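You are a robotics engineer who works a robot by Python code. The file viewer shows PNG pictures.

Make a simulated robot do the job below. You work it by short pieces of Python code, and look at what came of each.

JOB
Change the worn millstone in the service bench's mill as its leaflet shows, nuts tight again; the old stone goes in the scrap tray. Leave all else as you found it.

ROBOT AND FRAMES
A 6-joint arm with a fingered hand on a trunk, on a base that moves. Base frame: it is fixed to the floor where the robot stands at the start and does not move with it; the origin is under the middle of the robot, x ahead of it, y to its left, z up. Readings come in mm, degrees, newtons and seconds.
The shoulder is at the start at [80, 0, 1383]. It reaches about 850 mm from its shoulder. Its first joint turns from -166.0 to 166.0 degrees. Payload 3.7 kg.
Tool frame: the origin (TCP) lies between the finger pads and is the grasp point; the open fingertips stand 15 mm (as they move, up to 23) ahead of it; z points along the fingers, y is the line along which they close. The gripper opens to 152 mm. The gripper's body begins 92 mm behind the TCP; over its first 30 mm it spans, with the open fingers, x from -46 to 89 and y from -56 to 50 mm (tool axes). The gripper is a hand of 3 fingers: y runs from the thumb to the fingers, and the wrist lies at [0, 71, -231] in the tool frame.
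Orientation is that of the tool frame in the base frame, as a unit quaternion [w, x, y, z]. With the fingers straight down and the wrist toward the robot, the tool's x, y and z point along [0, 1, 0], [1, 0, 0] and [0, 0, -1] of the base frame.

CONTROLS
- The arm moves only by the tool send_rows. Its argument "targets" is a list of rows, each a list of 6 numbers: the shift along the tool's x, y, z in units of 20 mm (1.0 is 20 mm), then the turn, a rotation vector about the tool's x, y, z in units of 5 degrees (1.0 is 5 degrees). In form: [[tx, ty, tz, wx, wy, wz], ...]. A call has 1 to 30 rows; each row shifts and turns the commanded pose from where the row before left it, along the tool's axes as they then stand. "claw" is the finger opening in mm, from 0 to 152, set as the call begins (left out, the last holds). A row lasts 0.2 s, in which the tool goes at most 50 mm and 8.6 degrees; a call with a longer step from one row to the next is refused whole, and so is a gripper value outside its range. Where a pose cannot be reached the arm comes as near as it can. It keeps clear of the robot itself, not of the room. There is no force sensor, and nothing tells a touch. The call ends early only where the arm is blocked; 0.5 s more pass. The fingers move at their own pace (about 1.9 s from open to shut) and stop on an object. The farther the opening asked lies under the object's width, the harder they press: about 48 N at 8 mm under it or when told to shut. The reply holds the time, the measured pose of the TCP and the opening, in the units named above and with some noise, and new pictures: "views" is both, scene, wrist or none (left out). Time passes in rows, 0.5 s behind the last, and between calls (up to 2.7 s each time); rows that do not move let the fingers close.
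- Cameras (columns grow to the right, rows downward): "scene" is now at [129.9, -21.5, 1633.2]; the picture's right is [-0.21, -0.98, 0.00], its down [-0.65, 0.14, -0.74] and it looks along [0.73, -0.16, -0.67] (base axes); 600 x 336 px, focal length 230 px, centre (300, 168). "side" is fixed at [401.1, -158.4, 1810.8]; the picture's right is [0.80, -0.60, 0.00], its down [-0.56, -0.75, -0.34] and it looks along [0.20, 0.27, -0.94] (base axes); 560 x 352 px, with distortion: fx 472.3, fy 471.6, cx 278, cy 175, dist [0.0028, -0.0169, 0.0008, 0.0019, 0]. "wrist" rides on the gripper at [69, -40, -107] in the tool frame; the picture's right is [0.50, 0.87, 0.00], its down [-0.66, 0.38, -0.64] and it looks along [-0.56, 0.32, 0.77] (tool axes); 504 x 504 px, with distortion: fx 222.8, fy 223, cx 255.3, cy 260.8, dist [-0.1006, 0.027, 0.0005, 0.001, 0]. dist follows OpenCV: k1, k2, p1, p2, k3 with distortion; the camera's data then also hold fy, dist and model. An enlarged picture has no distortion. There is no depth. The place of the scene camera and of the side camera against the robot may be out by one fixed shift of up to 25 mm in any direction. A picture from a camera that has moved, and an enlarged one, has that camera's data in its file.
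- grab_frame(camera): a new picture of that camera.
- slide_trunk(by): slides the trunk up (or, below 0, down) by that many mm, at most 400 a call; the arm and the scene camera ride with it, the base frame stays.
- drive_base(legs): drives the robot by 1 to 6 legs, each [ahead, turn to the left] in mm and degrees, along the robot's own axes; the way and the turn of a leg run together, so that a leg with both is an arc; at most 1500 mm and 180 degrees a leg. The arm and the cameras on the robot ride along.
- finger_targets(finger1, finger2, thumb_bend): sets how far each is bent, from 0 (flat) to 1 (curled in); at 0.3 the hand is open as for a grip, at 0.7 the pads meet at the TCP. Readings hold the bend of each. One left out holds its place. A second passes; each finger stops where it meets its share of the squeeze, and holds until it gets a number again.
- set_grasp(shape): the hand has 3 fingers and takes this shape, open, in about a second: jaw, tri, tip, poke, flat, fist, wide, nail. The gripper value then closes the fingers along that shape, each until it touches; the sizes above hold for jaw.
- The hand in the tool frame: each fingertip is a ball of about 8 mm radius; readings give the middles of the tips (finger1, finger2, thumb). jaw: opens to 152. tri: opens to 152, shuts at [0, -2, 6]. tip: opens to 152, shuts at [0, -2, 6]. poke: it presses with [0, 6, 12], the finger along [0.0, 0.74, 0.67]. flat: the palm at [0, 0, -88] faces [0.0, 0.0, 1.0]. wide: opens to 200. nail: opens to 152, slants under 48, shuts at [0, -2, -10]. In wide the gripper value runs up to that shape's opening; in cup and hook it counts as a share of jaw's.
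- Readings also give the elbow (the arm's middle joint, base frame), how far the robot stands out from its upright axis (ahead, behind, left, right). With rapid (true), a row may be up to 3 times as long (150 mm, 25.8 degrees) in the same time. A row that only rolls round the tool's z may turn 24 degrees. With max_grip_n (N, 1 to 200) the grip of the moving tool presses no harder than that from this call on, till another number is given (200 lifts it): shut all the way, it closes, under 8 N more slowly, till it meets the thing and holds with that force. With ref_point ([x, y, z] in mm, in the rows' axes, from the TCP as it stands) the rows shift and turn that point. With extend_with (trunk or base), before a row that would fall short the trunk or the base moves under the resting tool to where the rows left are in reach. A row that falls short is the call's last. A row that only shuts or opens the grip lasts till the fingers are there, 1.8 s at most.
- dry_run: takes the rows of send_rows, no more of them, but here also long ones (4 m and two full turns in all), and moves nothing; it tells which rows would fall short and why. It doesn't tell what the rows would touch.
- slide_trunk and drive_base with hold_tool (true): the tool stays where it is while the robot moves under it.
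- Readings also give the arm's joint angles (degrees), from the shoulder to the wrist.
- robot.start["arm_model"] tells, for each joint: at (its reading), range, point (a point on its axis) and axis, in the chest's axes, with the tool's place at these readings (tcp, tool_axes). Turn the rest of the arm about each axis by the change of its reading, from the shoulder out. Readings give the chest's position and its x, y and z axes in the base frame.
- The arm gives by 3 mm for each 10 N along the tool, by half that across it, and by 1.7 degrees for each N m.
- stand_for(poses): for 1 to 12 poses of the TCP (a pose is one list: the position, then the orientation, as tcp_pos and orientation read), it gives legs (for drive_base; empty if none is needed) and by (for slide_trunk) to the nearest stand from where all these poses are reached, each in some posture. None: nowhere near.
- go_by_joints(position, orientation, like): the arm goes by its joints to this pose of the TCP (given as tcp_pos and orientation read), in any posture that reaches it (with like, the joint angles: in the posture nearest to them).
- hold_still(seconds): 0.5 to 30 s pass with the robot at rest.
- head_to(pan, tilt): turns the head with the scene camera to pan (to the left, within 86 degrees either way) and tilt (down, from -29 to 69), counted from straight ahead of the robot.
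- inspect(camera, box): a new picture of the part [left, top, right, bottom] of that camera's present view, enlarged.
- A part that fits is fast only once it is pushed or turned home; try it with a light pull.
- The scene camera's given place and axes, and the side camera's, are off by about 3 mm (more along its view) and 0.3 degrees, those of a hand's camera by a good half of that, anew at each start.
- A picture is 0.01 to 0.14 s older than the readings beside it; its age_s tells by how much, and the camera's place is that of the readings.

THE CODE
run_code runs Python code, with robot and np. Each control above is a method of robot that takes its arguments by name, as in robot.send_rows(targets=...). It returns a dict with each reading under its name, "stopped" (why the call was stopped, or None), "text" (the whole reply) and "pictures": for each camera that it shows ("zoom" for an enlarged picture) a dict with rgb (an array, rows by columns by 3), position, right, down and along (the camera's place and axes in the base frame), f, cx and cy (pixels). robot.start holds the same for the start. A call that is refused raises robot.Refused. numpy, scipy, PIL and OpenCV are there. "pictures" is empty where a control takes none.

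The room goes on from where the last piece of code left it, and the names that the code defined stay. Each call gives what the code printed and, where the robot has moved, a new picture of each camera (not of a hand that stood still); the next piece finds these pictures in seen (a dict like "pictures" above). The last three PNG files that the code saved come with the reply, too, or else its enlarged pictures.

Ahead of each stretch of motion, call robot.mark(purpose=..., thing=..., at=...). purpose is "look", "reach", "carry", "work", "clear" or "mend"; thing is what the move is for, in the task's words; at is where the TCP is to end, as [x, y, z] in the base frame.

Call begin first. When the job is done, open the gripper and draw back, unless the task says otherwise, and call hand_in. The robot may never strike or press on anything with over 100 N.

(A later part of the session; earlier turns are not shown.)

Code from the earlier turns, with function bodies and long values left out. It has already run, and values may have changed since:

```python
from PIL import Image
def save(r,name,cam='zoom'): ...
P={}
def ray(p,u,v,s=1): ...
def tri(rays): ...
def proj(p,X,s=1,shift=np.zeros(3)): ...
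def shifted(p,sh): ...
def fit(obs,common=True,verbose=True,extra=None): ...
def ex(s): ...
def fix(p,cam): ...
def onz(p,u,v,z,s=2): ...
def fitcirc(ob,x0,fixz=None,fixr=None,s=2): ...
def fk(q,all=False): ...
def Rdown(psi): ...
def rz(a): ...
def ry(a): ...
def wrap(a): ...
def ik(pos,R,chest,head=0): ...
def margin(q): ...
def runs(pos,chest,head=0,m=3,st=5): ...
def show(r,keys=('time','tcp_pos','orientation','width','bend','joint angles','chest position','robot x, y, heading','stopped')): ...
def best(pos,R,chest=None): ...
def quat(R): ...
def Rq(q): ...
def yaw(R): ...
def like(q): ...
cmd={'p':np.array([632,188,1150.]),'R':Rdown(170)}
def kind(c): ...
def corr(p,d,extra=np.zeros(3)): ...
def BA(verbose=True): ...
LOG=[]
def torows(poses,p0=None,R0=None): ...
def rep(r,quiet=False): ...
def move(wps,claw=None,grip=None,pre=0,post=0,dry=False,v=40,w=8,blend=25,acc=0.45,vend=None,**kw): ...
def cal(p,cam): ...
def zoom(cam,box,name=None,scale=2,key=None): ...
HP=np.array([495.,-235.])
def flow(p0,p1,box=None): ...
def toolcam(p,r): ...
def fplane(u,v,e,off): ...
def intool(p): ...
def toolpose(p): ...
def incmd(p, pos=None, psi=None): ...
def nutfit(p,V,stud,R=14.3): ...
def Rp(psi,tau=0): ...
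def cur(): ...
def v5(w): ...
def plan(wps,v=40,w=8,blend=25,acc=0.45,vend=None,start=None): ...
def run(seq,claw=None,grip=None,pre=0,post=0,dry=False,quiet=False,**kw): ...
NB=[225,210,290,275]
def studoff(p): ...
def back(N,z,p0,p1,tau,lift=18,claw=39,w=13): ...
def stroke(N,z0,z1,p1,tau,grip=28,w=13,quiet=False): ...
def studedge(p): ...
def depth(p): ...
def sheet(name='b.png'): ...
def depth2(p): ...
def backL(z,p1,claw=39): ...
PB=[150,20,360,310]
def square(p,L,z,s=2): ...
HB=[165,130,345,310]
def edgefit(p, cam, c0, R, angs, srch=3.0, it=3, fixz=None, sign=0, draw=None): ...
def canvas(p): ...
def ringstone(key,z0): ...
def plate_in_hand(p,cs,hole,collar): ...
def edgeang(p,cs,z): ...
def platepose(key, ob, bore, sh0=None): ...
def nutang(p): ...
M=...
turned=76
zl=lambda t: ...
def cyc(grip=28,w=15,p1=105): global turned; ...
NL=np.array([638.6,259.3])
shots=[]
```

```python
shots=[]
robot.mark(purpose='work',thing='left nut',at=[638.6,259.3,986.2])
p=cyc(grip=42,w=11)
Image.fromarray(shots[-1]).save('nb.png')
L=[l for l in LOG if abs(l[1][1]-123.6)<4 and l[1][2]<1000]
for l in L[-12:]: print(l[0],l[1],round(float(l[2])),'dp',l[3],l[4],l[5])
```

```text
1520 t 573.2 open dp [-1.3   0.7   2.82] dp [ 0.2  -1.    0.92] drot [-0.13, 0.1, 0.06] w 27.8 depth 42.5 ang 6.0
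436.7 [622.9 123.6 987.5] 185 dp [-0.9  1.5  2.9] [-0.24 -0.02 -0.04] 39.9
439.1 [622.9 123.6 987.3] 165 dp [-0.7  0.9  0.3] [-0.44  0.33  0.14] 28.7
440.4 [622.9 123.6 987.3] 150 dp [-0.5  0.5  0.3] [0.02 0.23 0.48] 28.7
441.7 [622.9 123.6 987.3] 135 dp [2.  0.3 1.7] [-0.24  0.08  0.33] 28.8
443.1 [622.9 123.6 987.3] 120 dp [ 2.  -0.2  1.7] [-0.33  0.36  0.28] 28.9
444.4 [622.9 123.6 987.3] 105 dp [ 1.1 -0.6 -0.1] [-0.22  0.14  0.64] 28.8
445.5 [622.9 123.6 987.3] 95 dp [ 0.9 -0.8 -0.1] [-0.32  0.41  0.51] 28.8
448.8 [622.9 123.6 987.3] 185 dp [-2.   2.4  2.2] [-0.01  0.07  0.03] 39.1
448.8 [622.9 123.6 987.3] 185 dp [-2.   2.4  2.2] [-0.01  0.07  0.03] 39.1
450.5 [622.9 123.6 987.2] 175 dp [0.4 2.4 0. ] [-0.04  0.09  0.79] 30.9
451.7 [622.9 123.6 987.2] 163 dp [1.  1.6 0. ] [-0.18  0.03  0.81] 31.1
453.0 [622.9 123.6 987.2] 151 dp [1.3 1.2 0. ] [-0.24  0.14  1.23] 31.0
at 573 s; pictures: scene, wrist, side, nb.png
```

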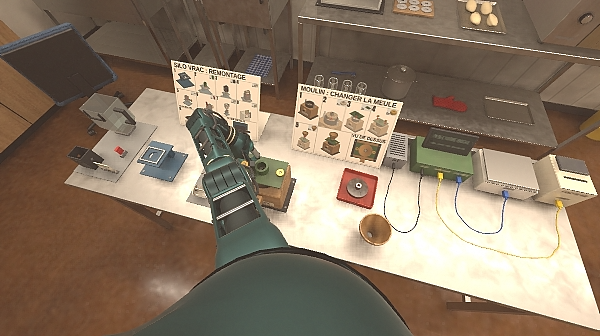

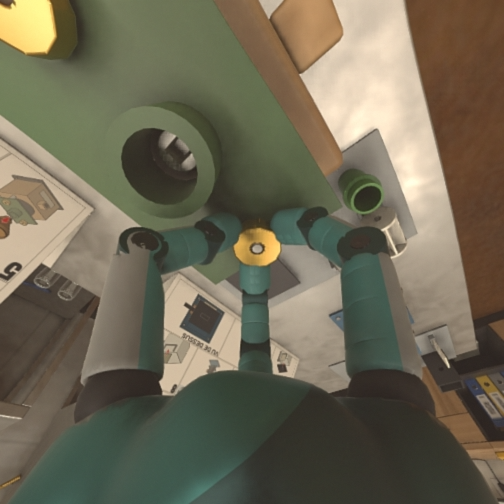

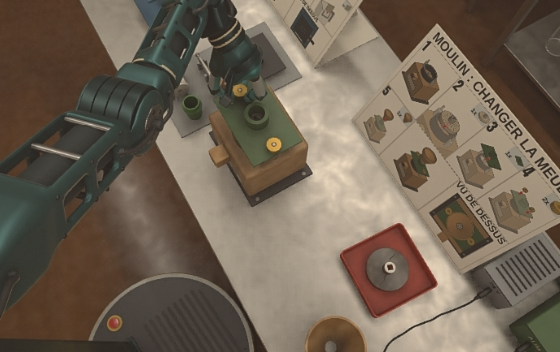

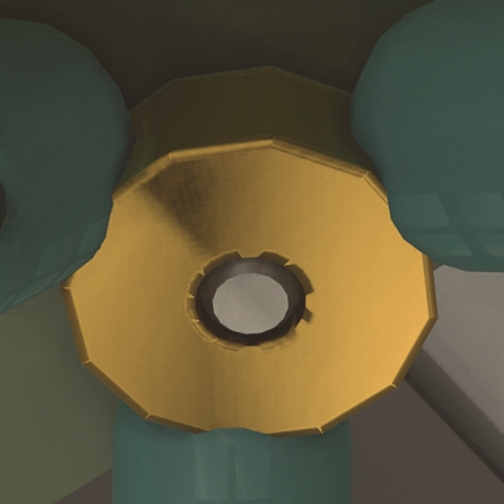

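```python
robot.mark(purpose='work',thing='left nut',at=[638.6,259.3,986.2])
z=986.6
backL(z,181); print(LOG[-1][4])
p=zoom('wrist',NB,key='Lx'); a0=nutang(P['Lx']); print('open ang',a0)
shots=[]
r=stroke(NL,z,z-0.3,146,0,grip=42,w=9,quiet=True); turned+=35
def chk():
    p=zoom('wrist',NB,key='Lx'); shots.append(P['Lx']['rgb'])
    print(turned,'psi',cmd['psi'],'dp',LOG[-1][3],'drot',np.round(LOG[-1][4],2).tolist(),'w',LOG[-1][5],'depth',depth2(p),'ang',nutang(P['Lx']))
chk()
Image.fromarray(shots[-1]).save('nb.png')
```

```text
[-0.08 -0.08 -0.03]
open ang 21.0
1555 psi 146.0 dp [-1.7 -2.5  2.1] drot [0.14, 0.46, 0.72] w 26.1 depth 41.3 ang 17.2
at 578 s; pictures: scene, wrist, side, nb.png
```

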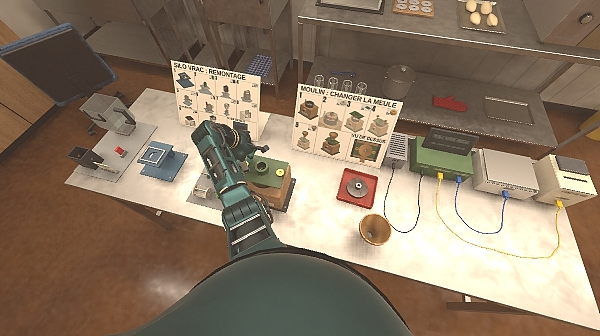

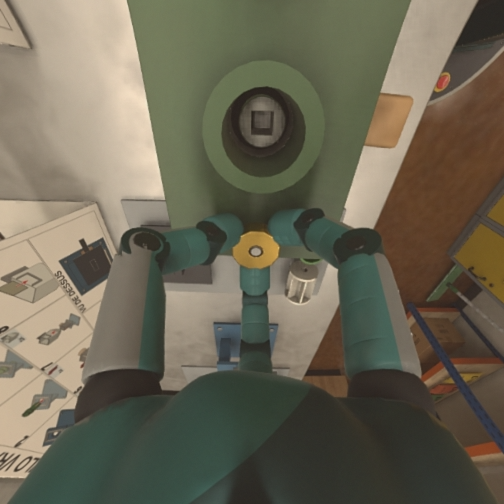

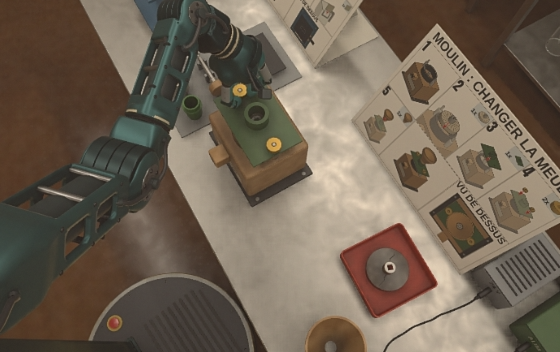

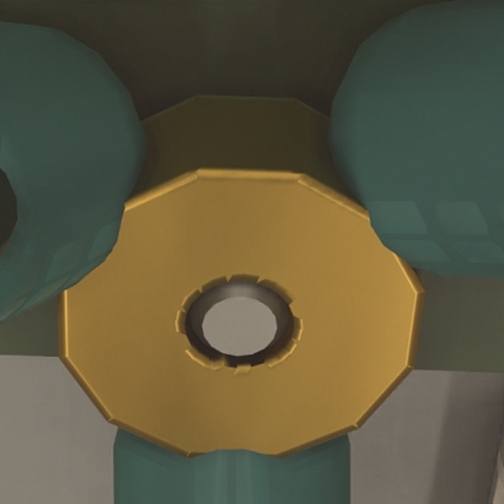

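```python
r=move([([*NL,986.3],126)],w=6,quiet=True); turned+=20
chk()
Image.fromarray(shots[-1]).save('nb.png')
```

```text
1575 psi 126.0 dp [-2.4 -2.   1.8] drot [-0.25, 0.4, 1.09] w 25.6 depth 41.1 ang 15.7
at 580 s; pictures: scene, wrist, side, nb.png
```

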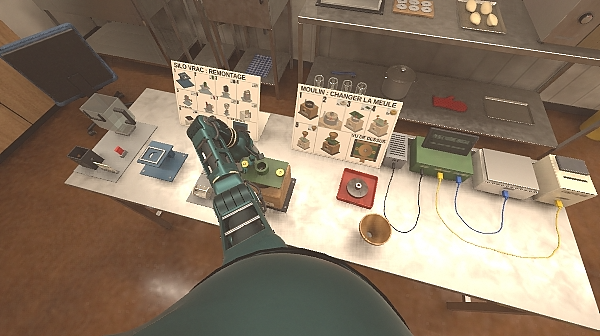

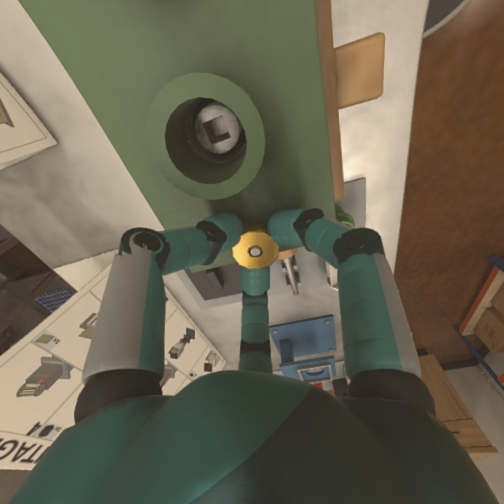

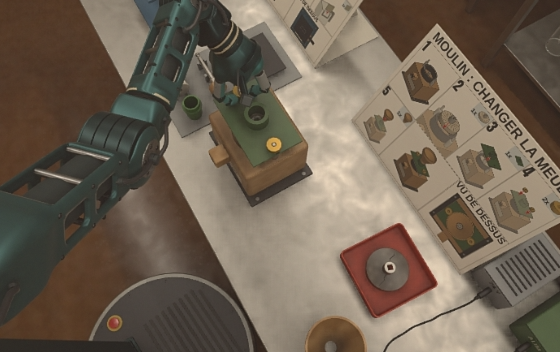

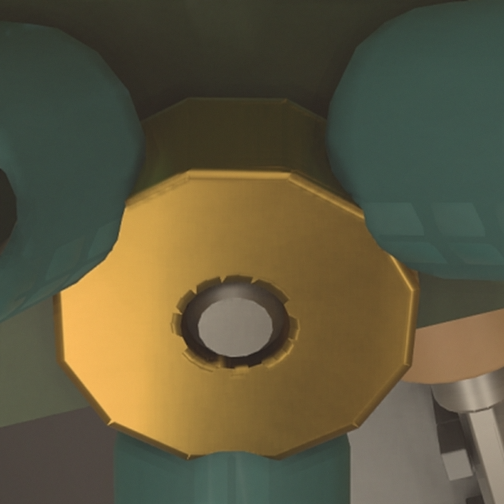

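```python
p=zoom('side',[345,15,560,280],'a.png',key='leaf',scale=2)
p=zoom('scene',[335,200,415,260],'b.png',key='hopsc',scale=1.5)
p=zoom('wrist',[130,55,285,210],'c.png',key='colw',scale=2)
print(M, HB, PB, HP)
L=[l for l in LOG if l[0]<80]
for l in L: print(l[0],l[1],round(float(l[2])),'dp',l[3],l[4],l[5])
```

```text
{'nl': array([586.82, 281.19, 971.  ]), 'nr': array([568.83, 114.52, 971.  ]), 'fr': array([676.73, 102.23, 971.  ]), 'fl': array([695.88, 269.88, 971.  ]), 'sR': array([623.07, 123.79, 987.7 ]), 'sL': array([638.55, 259.16, 987.7 ]), 'col': array([631.96, 192.45, 999.6 ])} [165, 130, 345, 310] [150, 20, 360, 310] [ 495. -235.]
10.9 [ 631.   191.7 1082. ] 170 dp [-0.1  0.1  0.5] [ 0.18  0.15 -0.14] 128.6
12.2 [ 631.   191.7 1082. ] 170 dp [-0.7 -0.3 -0.7] [ 0.1   0.24 -0.39] 105.3
13.3 [ 631.   191.7 1094. ] 170 dp [ 0.7 -0.9 -0.3] [ 0.18  0.15 -0.14] 104.4
14.8 [ 620.  150. 1140.] 160 dp [-0.6 -1.2  0.2] [-0.07  0.09 -0.04] 104.2
18.2 [ 495. -235.  906.] 118 dp [ 0.5 -1.2  0. ] [-0.06  0.22  0.02] 104.1
19.7 [ 495. -235.  895.] 118 dp [0.2 0.4 1.1] [-0.03  0.11  0.02] 104.1
20.4 [ 495.  -235.   893.3] 118 dp [0.2 0.4 2.5] [ 0.03 -0.11  0.02] 104.0
22.2 [ 495. -235.  950.] 118 dp [-0.3  0.2  0.6] [0.11 0.03 0.02] 133.8
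25.1 [ 623.2  123.7 1018. ] 103 dp [1.6 2.1 0.9] [-0.25  0.2  -0.03] 43.0
26.3 [622.5 123.2 988.5] 96 dp [-1.1  0.6 -0.1] [-0.24  0.22 -0.16] 43.1
27.3 [622.5 123.2 988.5] 96 dp [ 0.9  0.2 -1.6] [-0.25  0.33 -0.16] 29.6
29.0 [622.8 123.2 988.5] 143 dp [2.6 1.3 0.3] [ 1.28 -0.   -1.05] 27.2
30.5 [623.  123.2 988.7] 186 dp [-0.3  2.6  0. ] [ 0.19 -0.48  0.  ] 27.2
34.4 [622.4 123.5 987.8] 95 dp [-0.5 -0.2  1.8] [-0.17  0.2  -0.18] 39.0
38.5 [622.4 123.5 990.5] 185 dp [ 0.   0.5 -1.6] [-0.08  0.13  0.36] 25.6
42.4 [622.4 123.5 987.8] 95 dp [-1.7  0.6  1.3] [-0.27  0.2  -0.41] 39.7
46.3 [622.4 123.5 990.8] 185 dp [ 0.3  1.3 -1.4] [-0.23 -0.19  0.27] 29.2
50.0 [622.4 123.5 987.8] 95 dp [ 0.3 -0.9  1.1] [-0.27 -0.15 -0.08] 40.3
53.9 [622.4 123.5 990.8] 185 dp [ 1.4  2.  -1.9] [-0.08  0.14  0.28] 29.6
56.9 [622.4 123.5 988.5] 95 dp [-0.6 -0.7  2.5] [-0.15 -0.14 -0.3 ] 38.8
60.0 [622.4 123.5 991.5] 185 dp [ 0.5 -0.4 -1.3] [-0.    0.06  0.19] 23.7
63.3 [622.4  123.5  988.67] 95 dp [ 0.1  -0.5   0.93] [-0.28  0.08 -0.19] 40.2
66.2 [622.4  123.5  991.67] 185 dp [-0.1   0.5  -2.38] [-0.25  0.13  0.2 ] 28.4
69.5 [622.4  123.5  988.85] 95 dp [ 0.4  -1.6   0.15] [-0.05 -0.03 -0.07] 38.9
72.5 [622.4  123.5  991.85] 185 dp [ 1.4   1.   -3.35] [-0.24 -0.02  0.03] 27.8
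75.7 [622.4  123.5  989.02] 95 dp [ 1.5  -0.7   0.48] [-0.17  0.2  -0.18] 38.9
78.6 [622.4  123.5  992.02] 185 dp [ 0.9   1.   -1.62] [-0.49  0.2   0.29] 29.2
at 580 s; pictures: a.png, b.png, c.png
```

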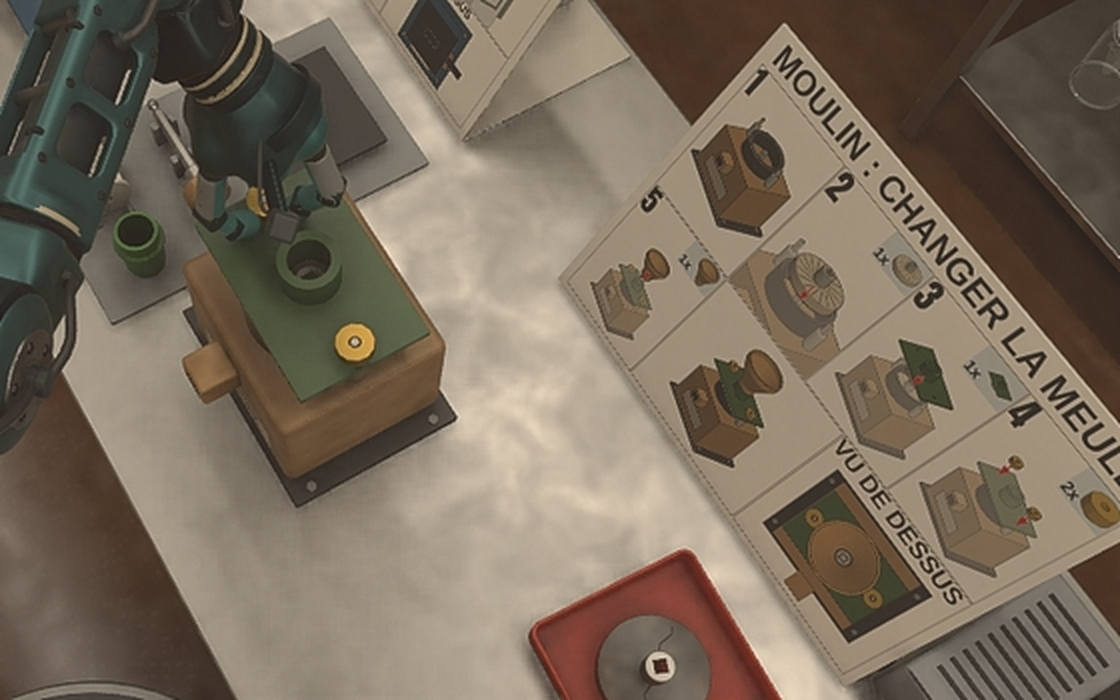

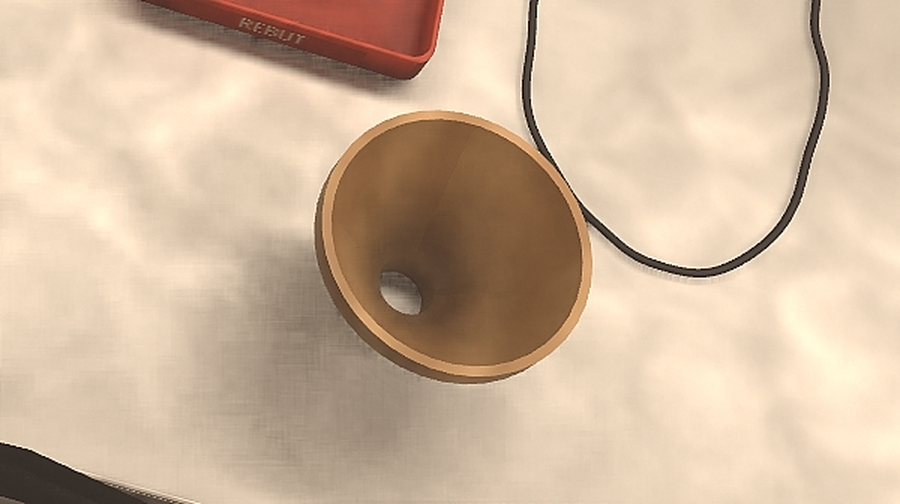

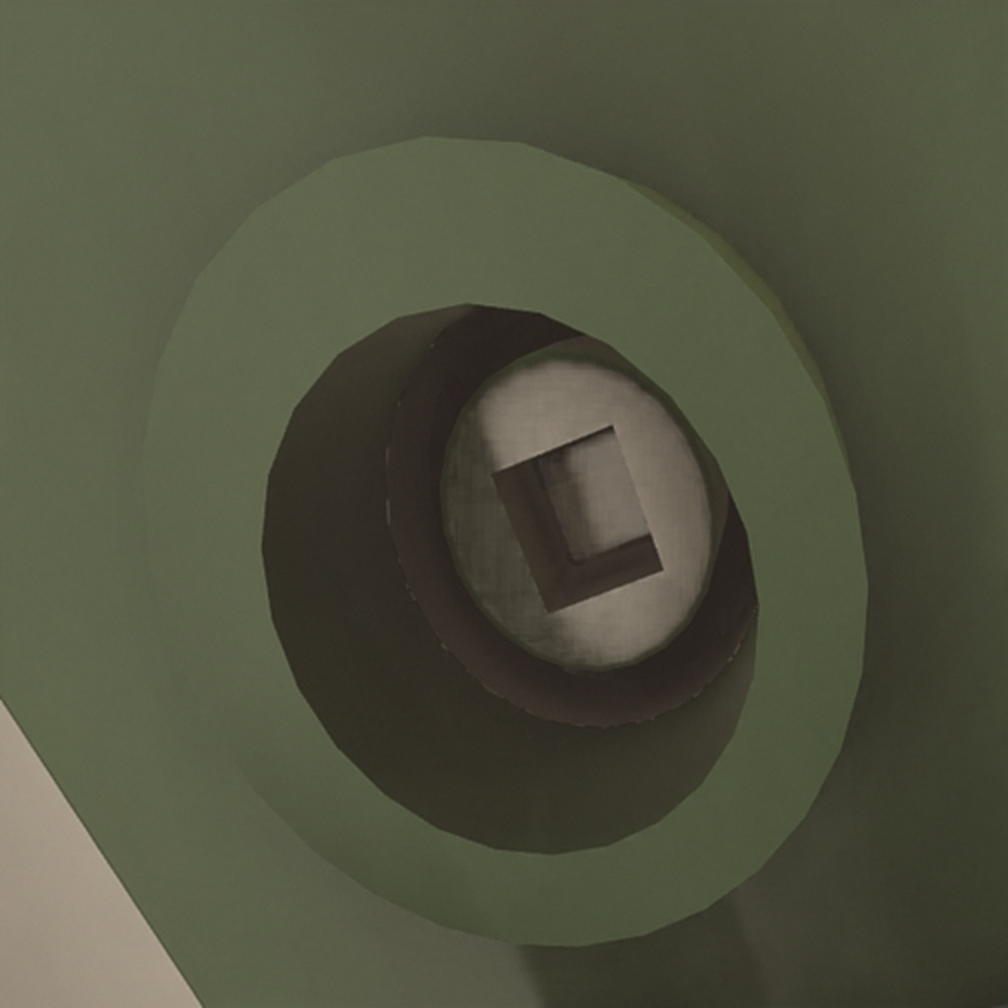

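```python
res=[]
for k in range(3):
    p=zoom('side',[228,90,288,140],key='cs')
    im,d=canvas(P['cs'])
    cc=edgefit(P['cs'],p,M['col'],16.5,np.arange(0,360,10),srch=8,fixz=999.6,draw=d); print(cc); res.append(cc[0])
im.save('a.png')
p=zoom('wrist',[130,55,285,210],key='colw'); wt=intool(P['colw'])
pw=cal(P['colw'],'wrist'); im,d=canvas(P['colw'])
print('wrist',edgefit(P['colw'],pw,M['col'],16.5,np.arange(0,360,10),srch=14,draw=d)); im.save('b.png')
p=zoom('scene',[335,200,415,260],key='hopsc'); im,d=canvas(P['hopsc'])
print('hopper',edgefit(P['hopsc'],p,[495.7,-236.9,899],56.1,np.arange(-90,90,8),srch=5,fixz=899,draw=d)); im.save('c.png')
print(plan([([638.6,259.3,1030],126),([610,150,1070],124),([520,-150,1010],119),([495.7,-236.9,945],118)],v=45,blend=60).__len__())
move([([638.6,259.3,1035],126),([610,150,1060],124),([505,-200,1000],119),([495.7,-236.9,935],118)],v=45,blend=60,dry=True)
```

```text
(array([631.98, 192.18, 999.6 ]), 0.07, 36)
(array([631.99, 192.18, 999.6 ]), 0.08, 36)
(array([631.99, 192.18, 999.6 ]), 0.07, 36)
wrist (array([631.68, 191.58, 999.61]), 0.04, 36)
hopper (array([ 493.58, -235.31,  899.  ]), 0.77, 19)
15
15 every row is in reach
fingertips at the last pose, as now bent (base frame): [[476.0, -236.0, 933.0], [505.0, -219.0, 933.0], [502.0, -252.0, 934.0]]
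at 580 s; pictures: scene, wrist, side, a.png, b.png, c.png
```

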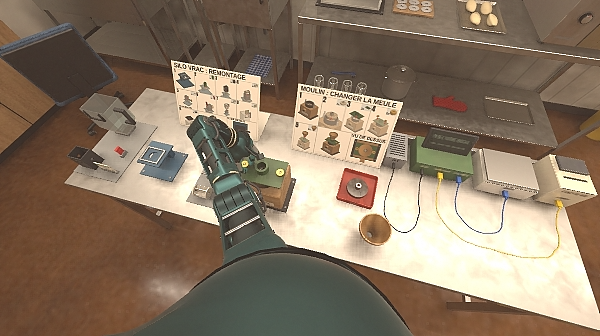

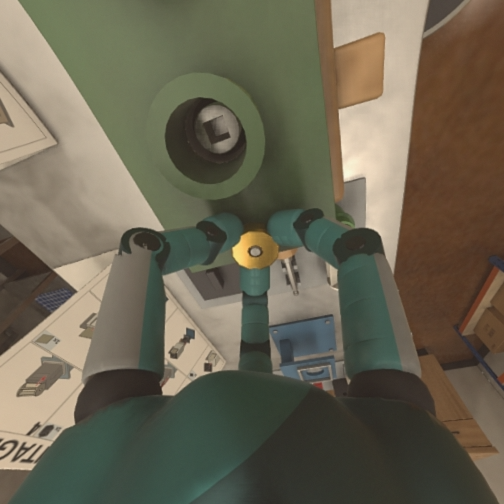

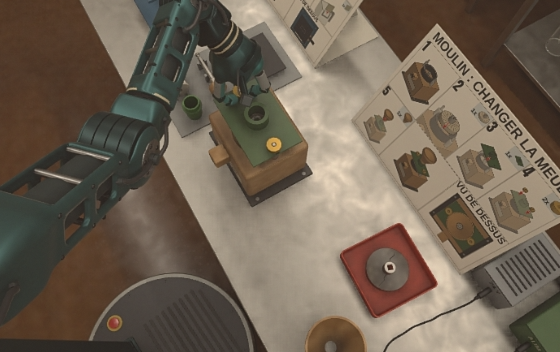

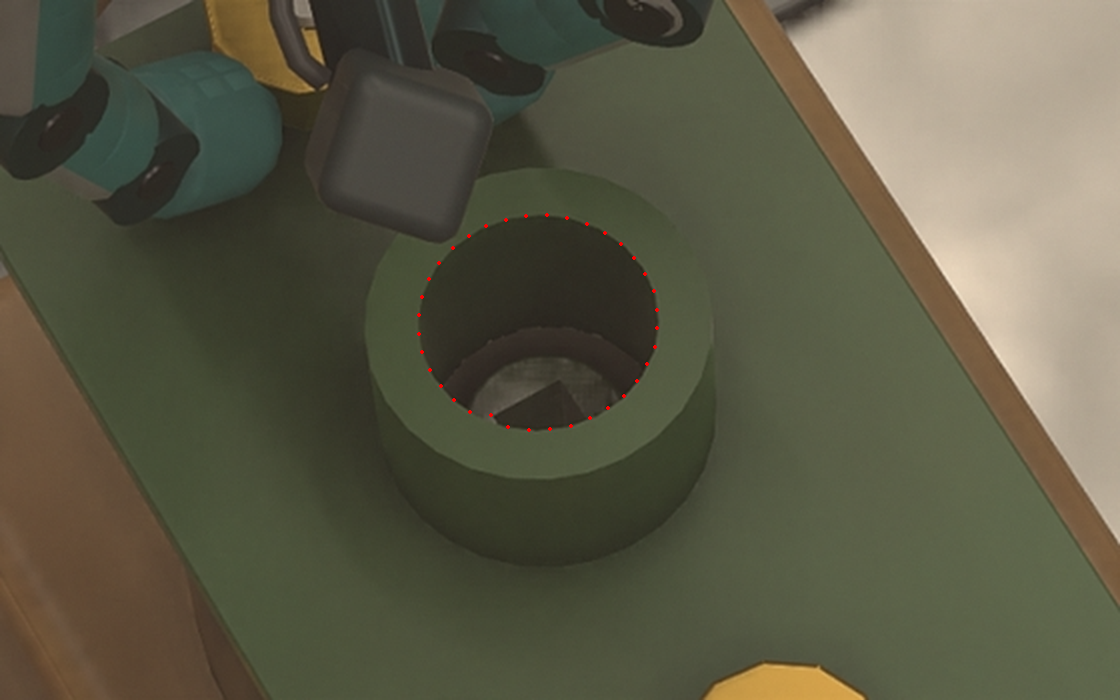

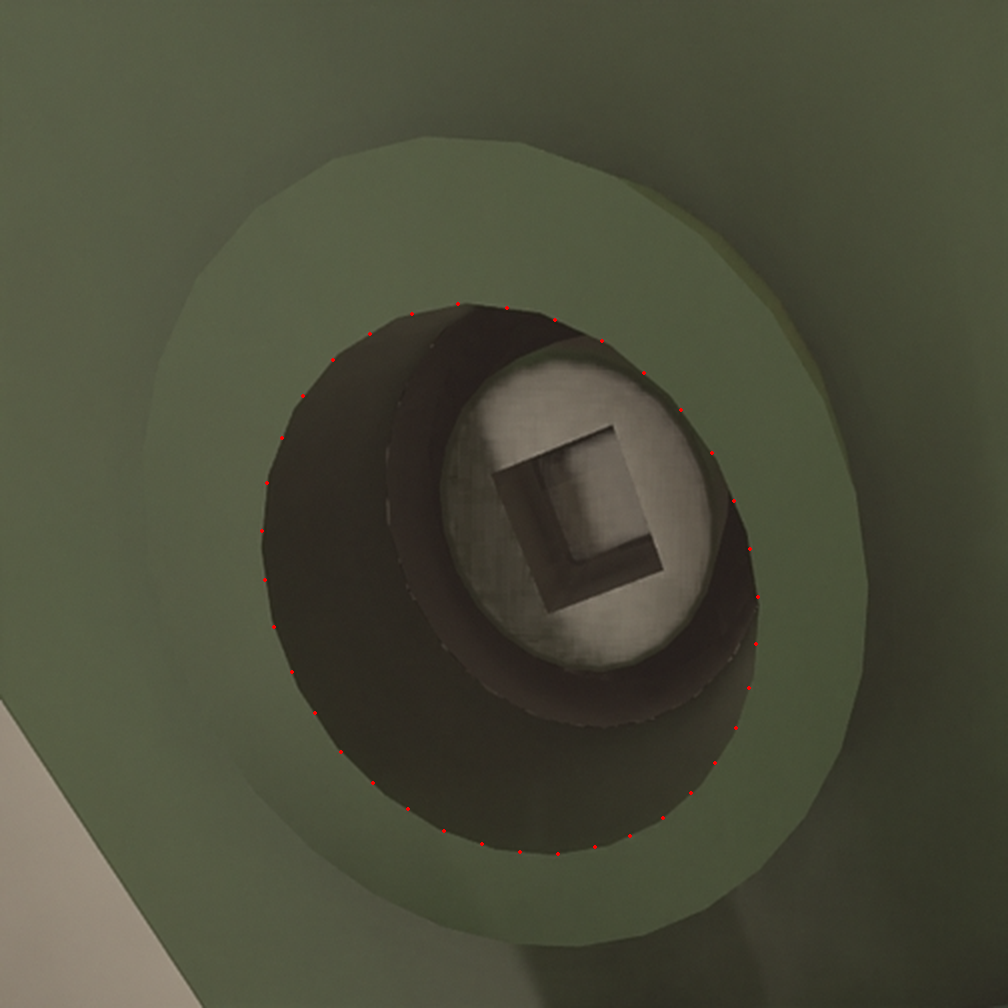

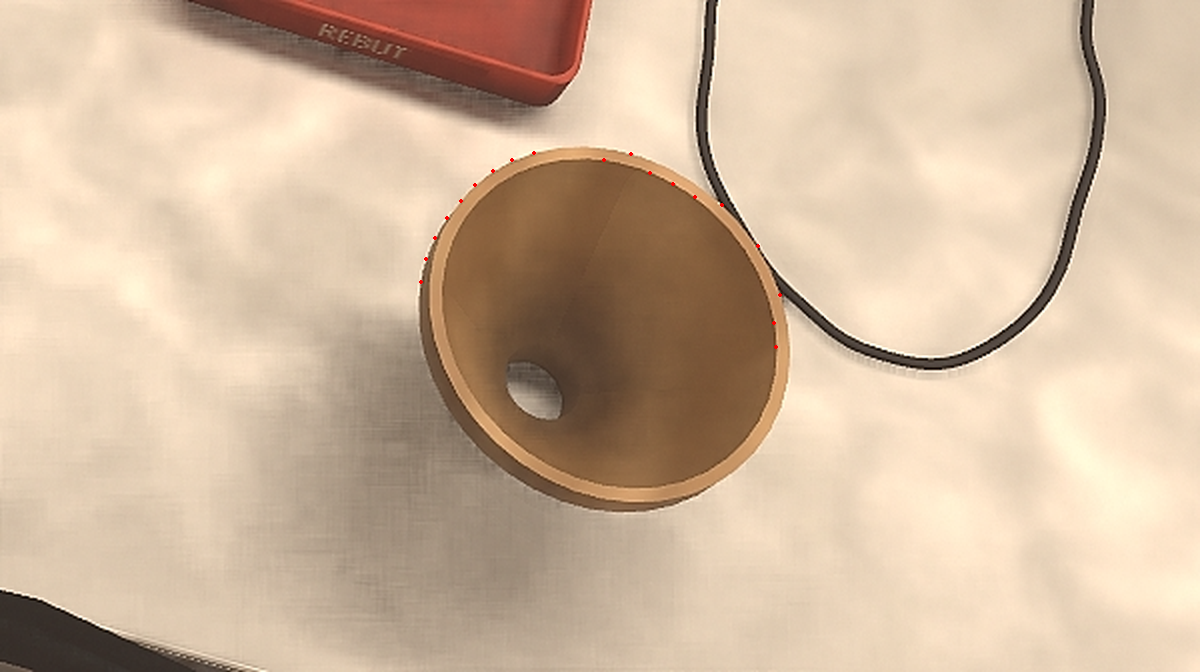

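```python
COL=np.array([631.9,192.0,999.6])
robot.mark(purpose='clear',thing='left nut',at=[636,252,1035])
move([([638.6,259.3,1010],126),([636,252,1035],126)],claw=38,pre=2,v=25,blend=12,vend=0.9)
robot.mark(purpose='reach',thing='hopper',at=[495.7,-236.5,935])
r=move([([612,160,1060],124),([505,-200,1000],119),([495.7,-236.5,935],118)],claw=134,v=45,blend=60,post=1)
p=zoom('wrist',[100,80,410,390],'a.png',key='hw')
```

```text
t 582.7 cmd [ 636.  252. 1035.] 126.0 dp [1.4 1.2 1.1] drot [-0.4, 0.11, 0.11] w 38.8 q [-37.9, 39.5, 0.0, 64.9, -41.2, -102.4, -98.3] cz 1476.3 stop None
t 585.9 cmd [ 495.7 -236.5  935. ] 118.0 dp [-2.9  0.3  1.8] drot [-0.17, 0.19, 0.24] w 132.9 q [33.4, 2.9, 0.0, 101.1, -19.5, -68.8, -150.3] cz 1476.3 stop None
at 586 s; pictures: scene, wrist, side, a.png
```

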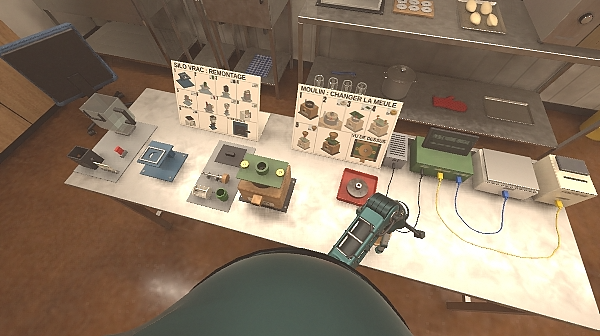

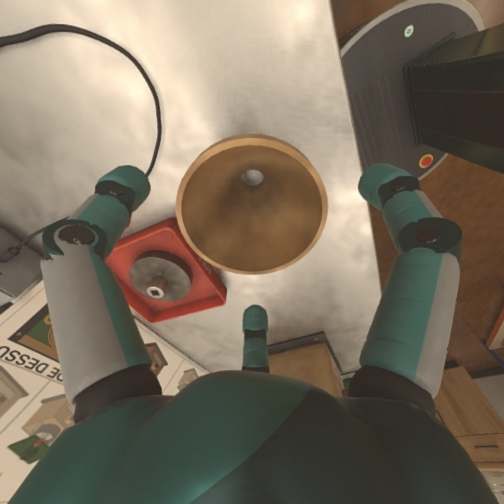

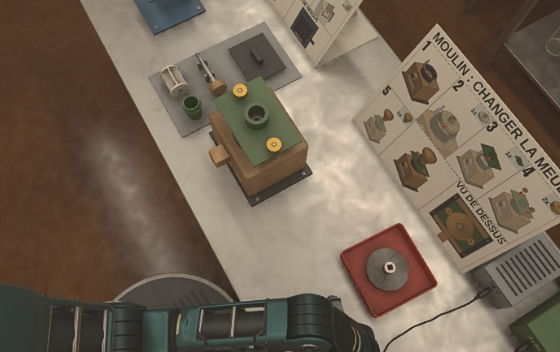

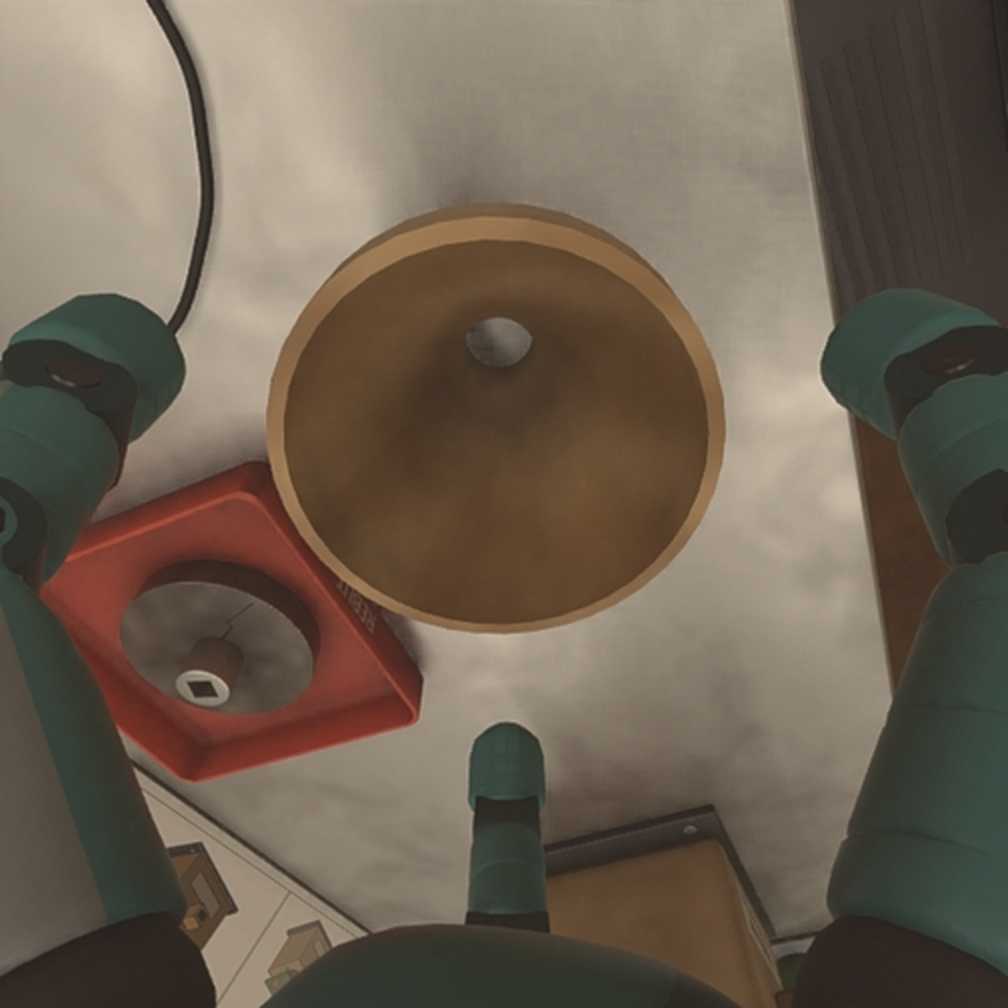

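```python
wt=intool(P['hw'])
# inner rim edge, picked by hand
pts=[(285,425),(500,240),(709,425),(505,623),(340,300),(660,300)]
im,d=canvas(P['hw'])
Lo=[(267,415),(725,420),(505,633),(495,216)]
print(fitcirc([(wt,Lo)],[0,0,36,56],fixr=56.1))
x,_=fitcirc([(wt,Lo)],[0,0,36,56],fixr=56.1)
Li=[(285,425),(500,240),(709,425),(505,623)]
xi,_=fitcirc([(wt,Li)],[0,0,36,52],fixz=x[2]); print(xi)
RI=xi[3]
cc,e,n=edgefit(P['hw'],wt,x[:3],RI,np.arange(0,360,8),srch=2.5,draw=d); print(cc,e,n)
print('in cmd frame',cmd['p']+cmd['R']@cc, 'by readings', np.array(r['tcp_pos'])+Rq(r['orientation'])@cc)
for k in range(3):
    q=robot.grab_frame(camera='wrist'); print(q.get('tcp_pos'))
im.save('a.png')
p=zoom('side',[205,70,315,175],'b.png',key='plate_done')
```

```text
(array([-2.28, -1.97, 37.32, 56.1 ]), np.float64(0.0816858855534058))
[-2.17 -1.76 37.32 52.02]
[-2.27 -2.13 36.95] 0.01 45
in cmd frame [ 498.7  -237.32  898.05] by readings [ 495.68 -237.11  899.84]
None
None
None
at 586 s; pictures: a.png, b.png
```

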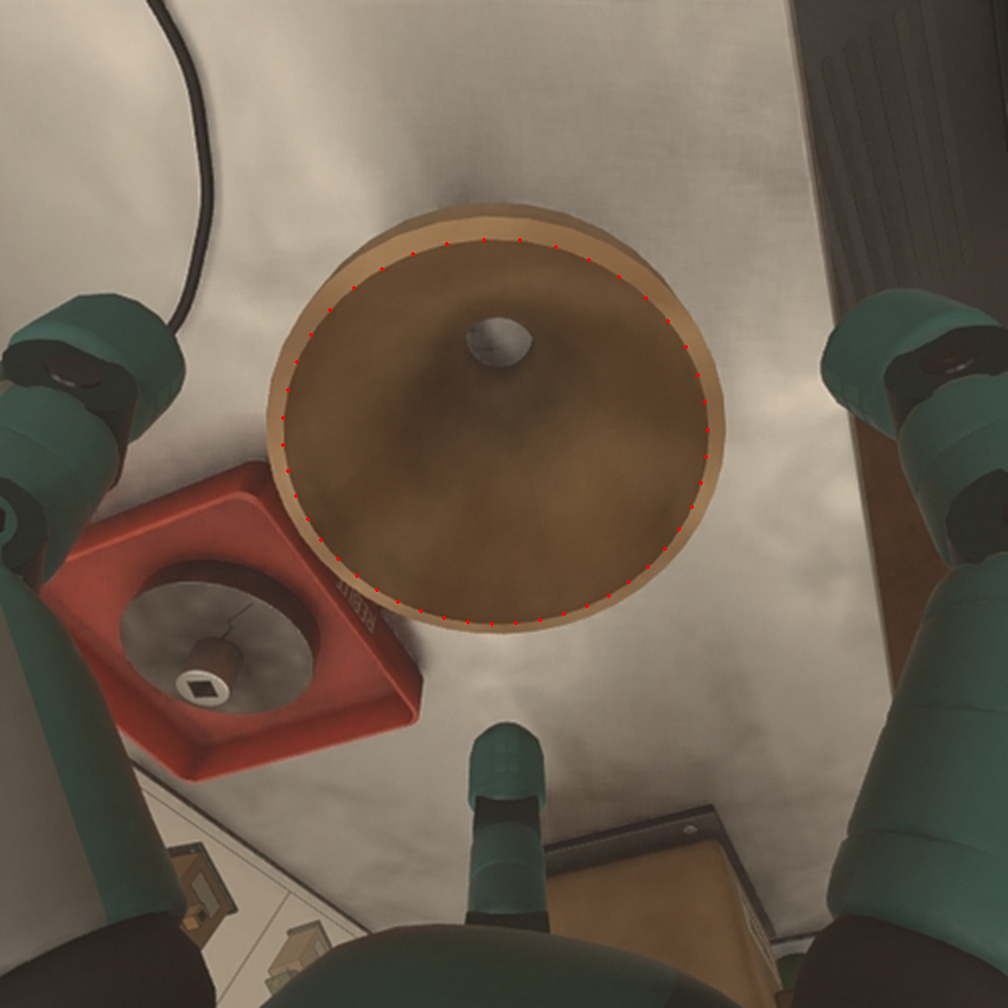

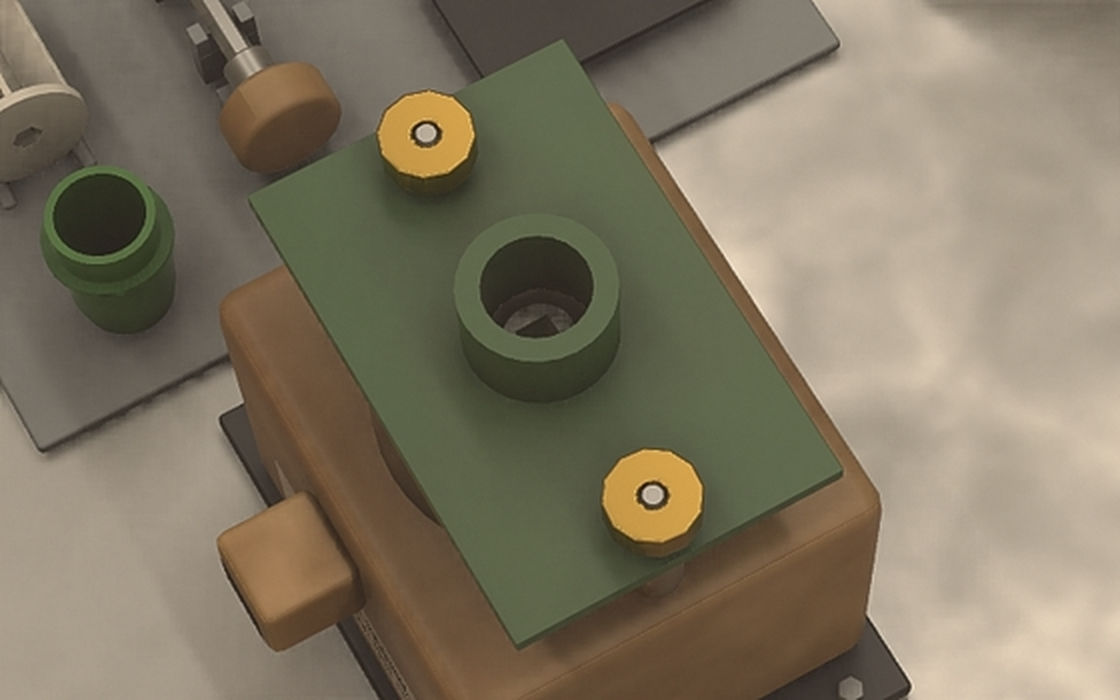

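```python
dl=cmd['R']@np.array([cc[0]-0.0,cc[1]+1.8,0]); print(dl)
tg=cmd['p']+dl*0.85; tg[2]=cmd['p'][2]-cc[2]-2.6
robot.mark(purpose='reach',thing='hopper',at=[494.8,-235.3,896.3])
r=move([(tg,118)],v=16,post=1)
p=zoom('wrist',[80,90,430,440],'a.png',key='hw'); wt=intool(P['hw']); im,d=canvas(P['hw'])
c2,e,n=edgefit(P['hw'],wt,[0,-1.8,-2.6],RI,np.arange(0,360,8),srch=4.5,draw=d,it=4); print(c2,e,n); im.save('a.png')
```

```text
[2.16 0.77 0.  ]
t 587.4 cmd [ 497.53 -235.85  895.45] 118.0 dp [-2.73  1.55  2.95] drot [-0.39, 0.14, 0.13] w 132.9 q [32.7, 2.8, 0.0, 92.7, -21.3, -61.0, -146.3] cz 1476.3 stop None
[ 1.43 -2.29 -1.72] 0.07 42
at 587 s; pictures: scene, wrist, side, a.png
```

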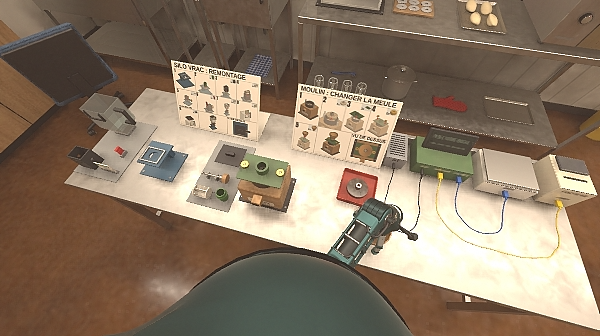

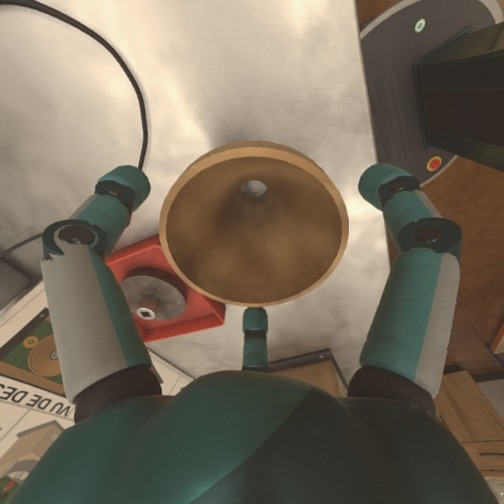

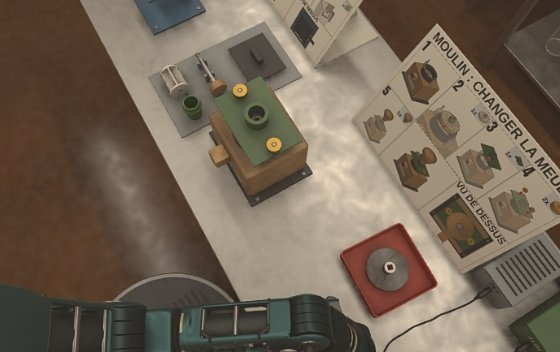

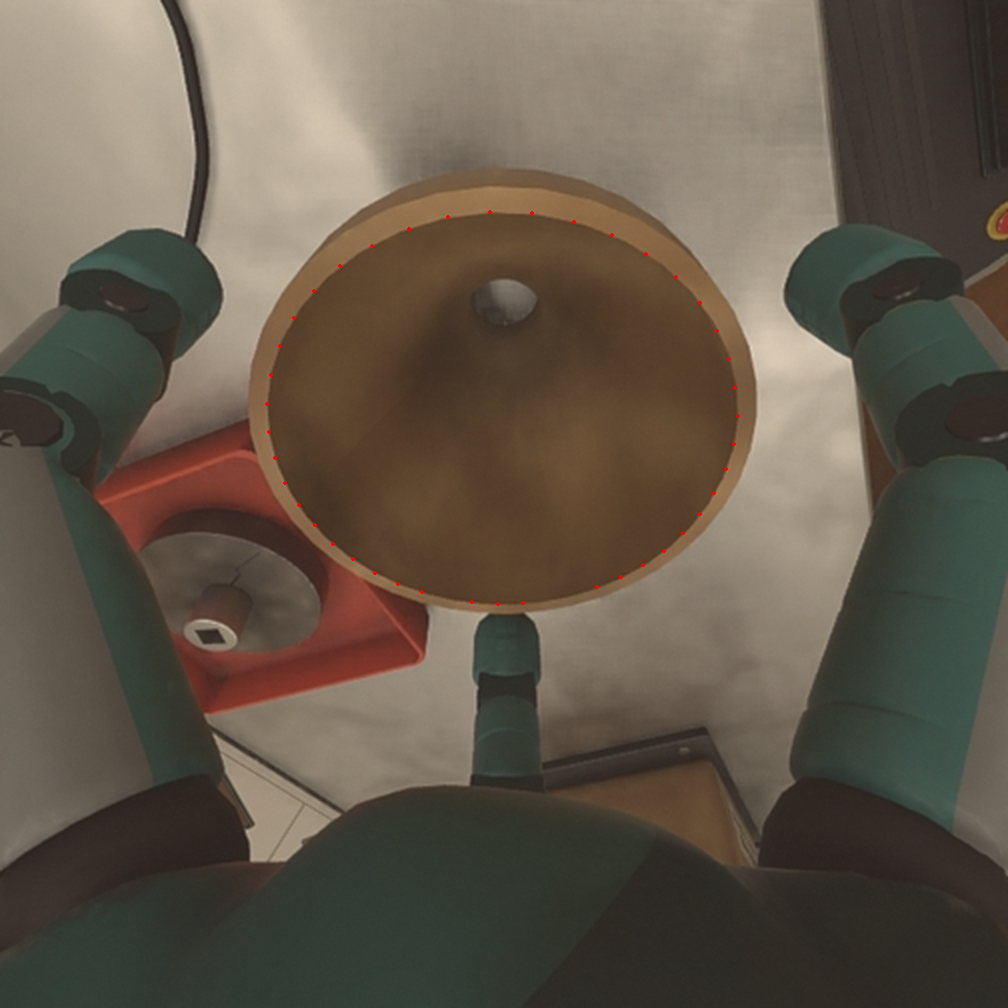

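```python
cmd['p']=cmd['p']+np.array([-2.6,1.2,2.0])
tg=cmd['p']+cmd['R']@np.array([1.0,-0.3,0.8]); print(tg)
r=move([(tg,118)],claw=98,grip=18,post=3)
p=zoom('wrist',[80,90,430,440],key='hw'); wt=intool(P['hw'])
print(edgefit(P['hw'],wt,[0,-1.8,-2.6],RI,np.arange(0,360,8),srch=4.5,it=4), r['width'])
assert 100<r['width']<109
robot.mark(purpose='carry',thing='hopper',at=[631.9,192,1110])
print(move([([tg[0],tg[1],960],118),([540,-60,1130],135),([620,150,1140],162),([631.9,192,1112],170)],v=38,blend=50,dry=True))
```

```text
[ 494.19 -235.38  896.65]
t 588.6 cmd [ 494.19 -235.38  896.65] 118.0 dp [0.51 0.38 0.75] drot [-0.39, 0.14, 0.13] w 103.9 q [33.0, 2.8, 0.0, 92.5, -21.2, -60.7, -146.5] cz 1476.3 stop None
(array([ 0.38, -3.65, -3.24]), 0.22, 41) 103.9
17 every row is in reach
fingertips at the last pose, as now bent (base frame): [[597.0, 146.0, 1106.0], [615.0, 245.0, 1106.0], [696.0, 180.0, 1105.0]]
None
at 589 s; pictures: scene, wrist, side, 554_zoom.png
```

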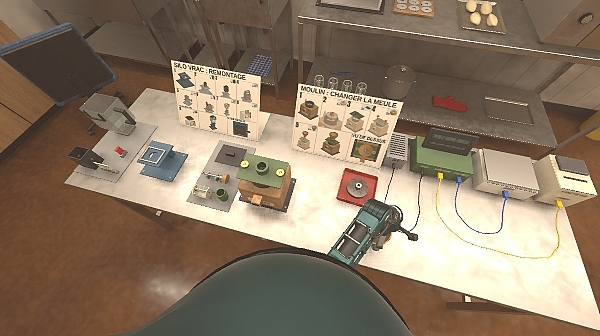

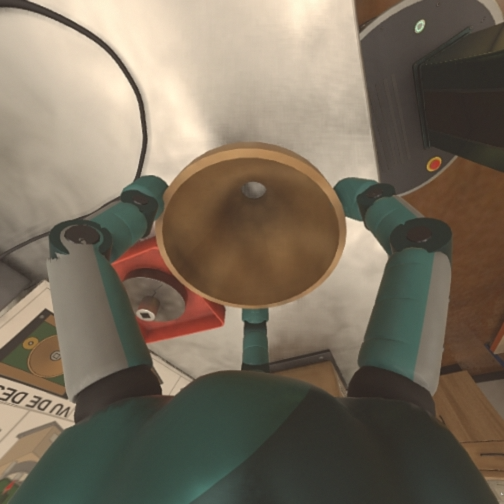

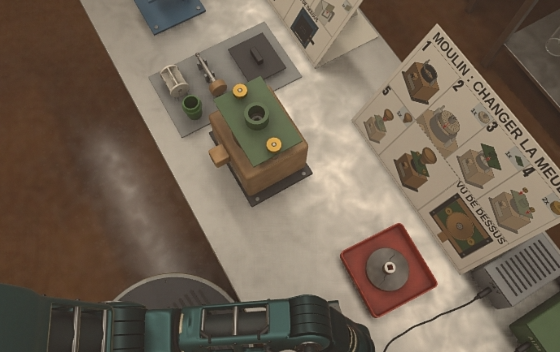

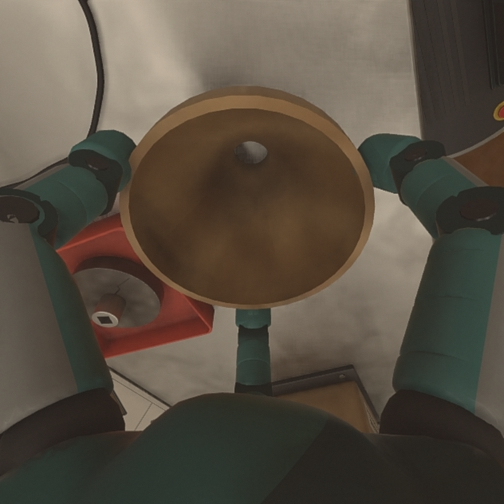

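```python
P['hgrip0']=P['hw']
r=move([([tg[0],tg[1],970],118),([535,-70,1130],135),([618,145,1142],162),([631.0,190.5,1114],170)],v=36,blend=50,post=1)
p=zoom('wrist',[140,120,370,350],'a.png',key='hw')
p=zoom('wrist',[222,158,286,222],'b.png',key='hf')
p=zoom('side',[200,58,320,160],'c.png',key='hs')
```

```text
t 592.9 cmd [ 631.   190.5 1114. ] 170.0 dp [ 2.5  0.4 -0.4] drot [0.19, 0.31, -0.23] w 102.4 q [-28.9, 29.9, 0.0, 101.2, -24.0, -97.6, -151.3] cz 1476.3 stop None
at 593 s; pictures: scene, wrist, side, a.png, b.png, c.png
```

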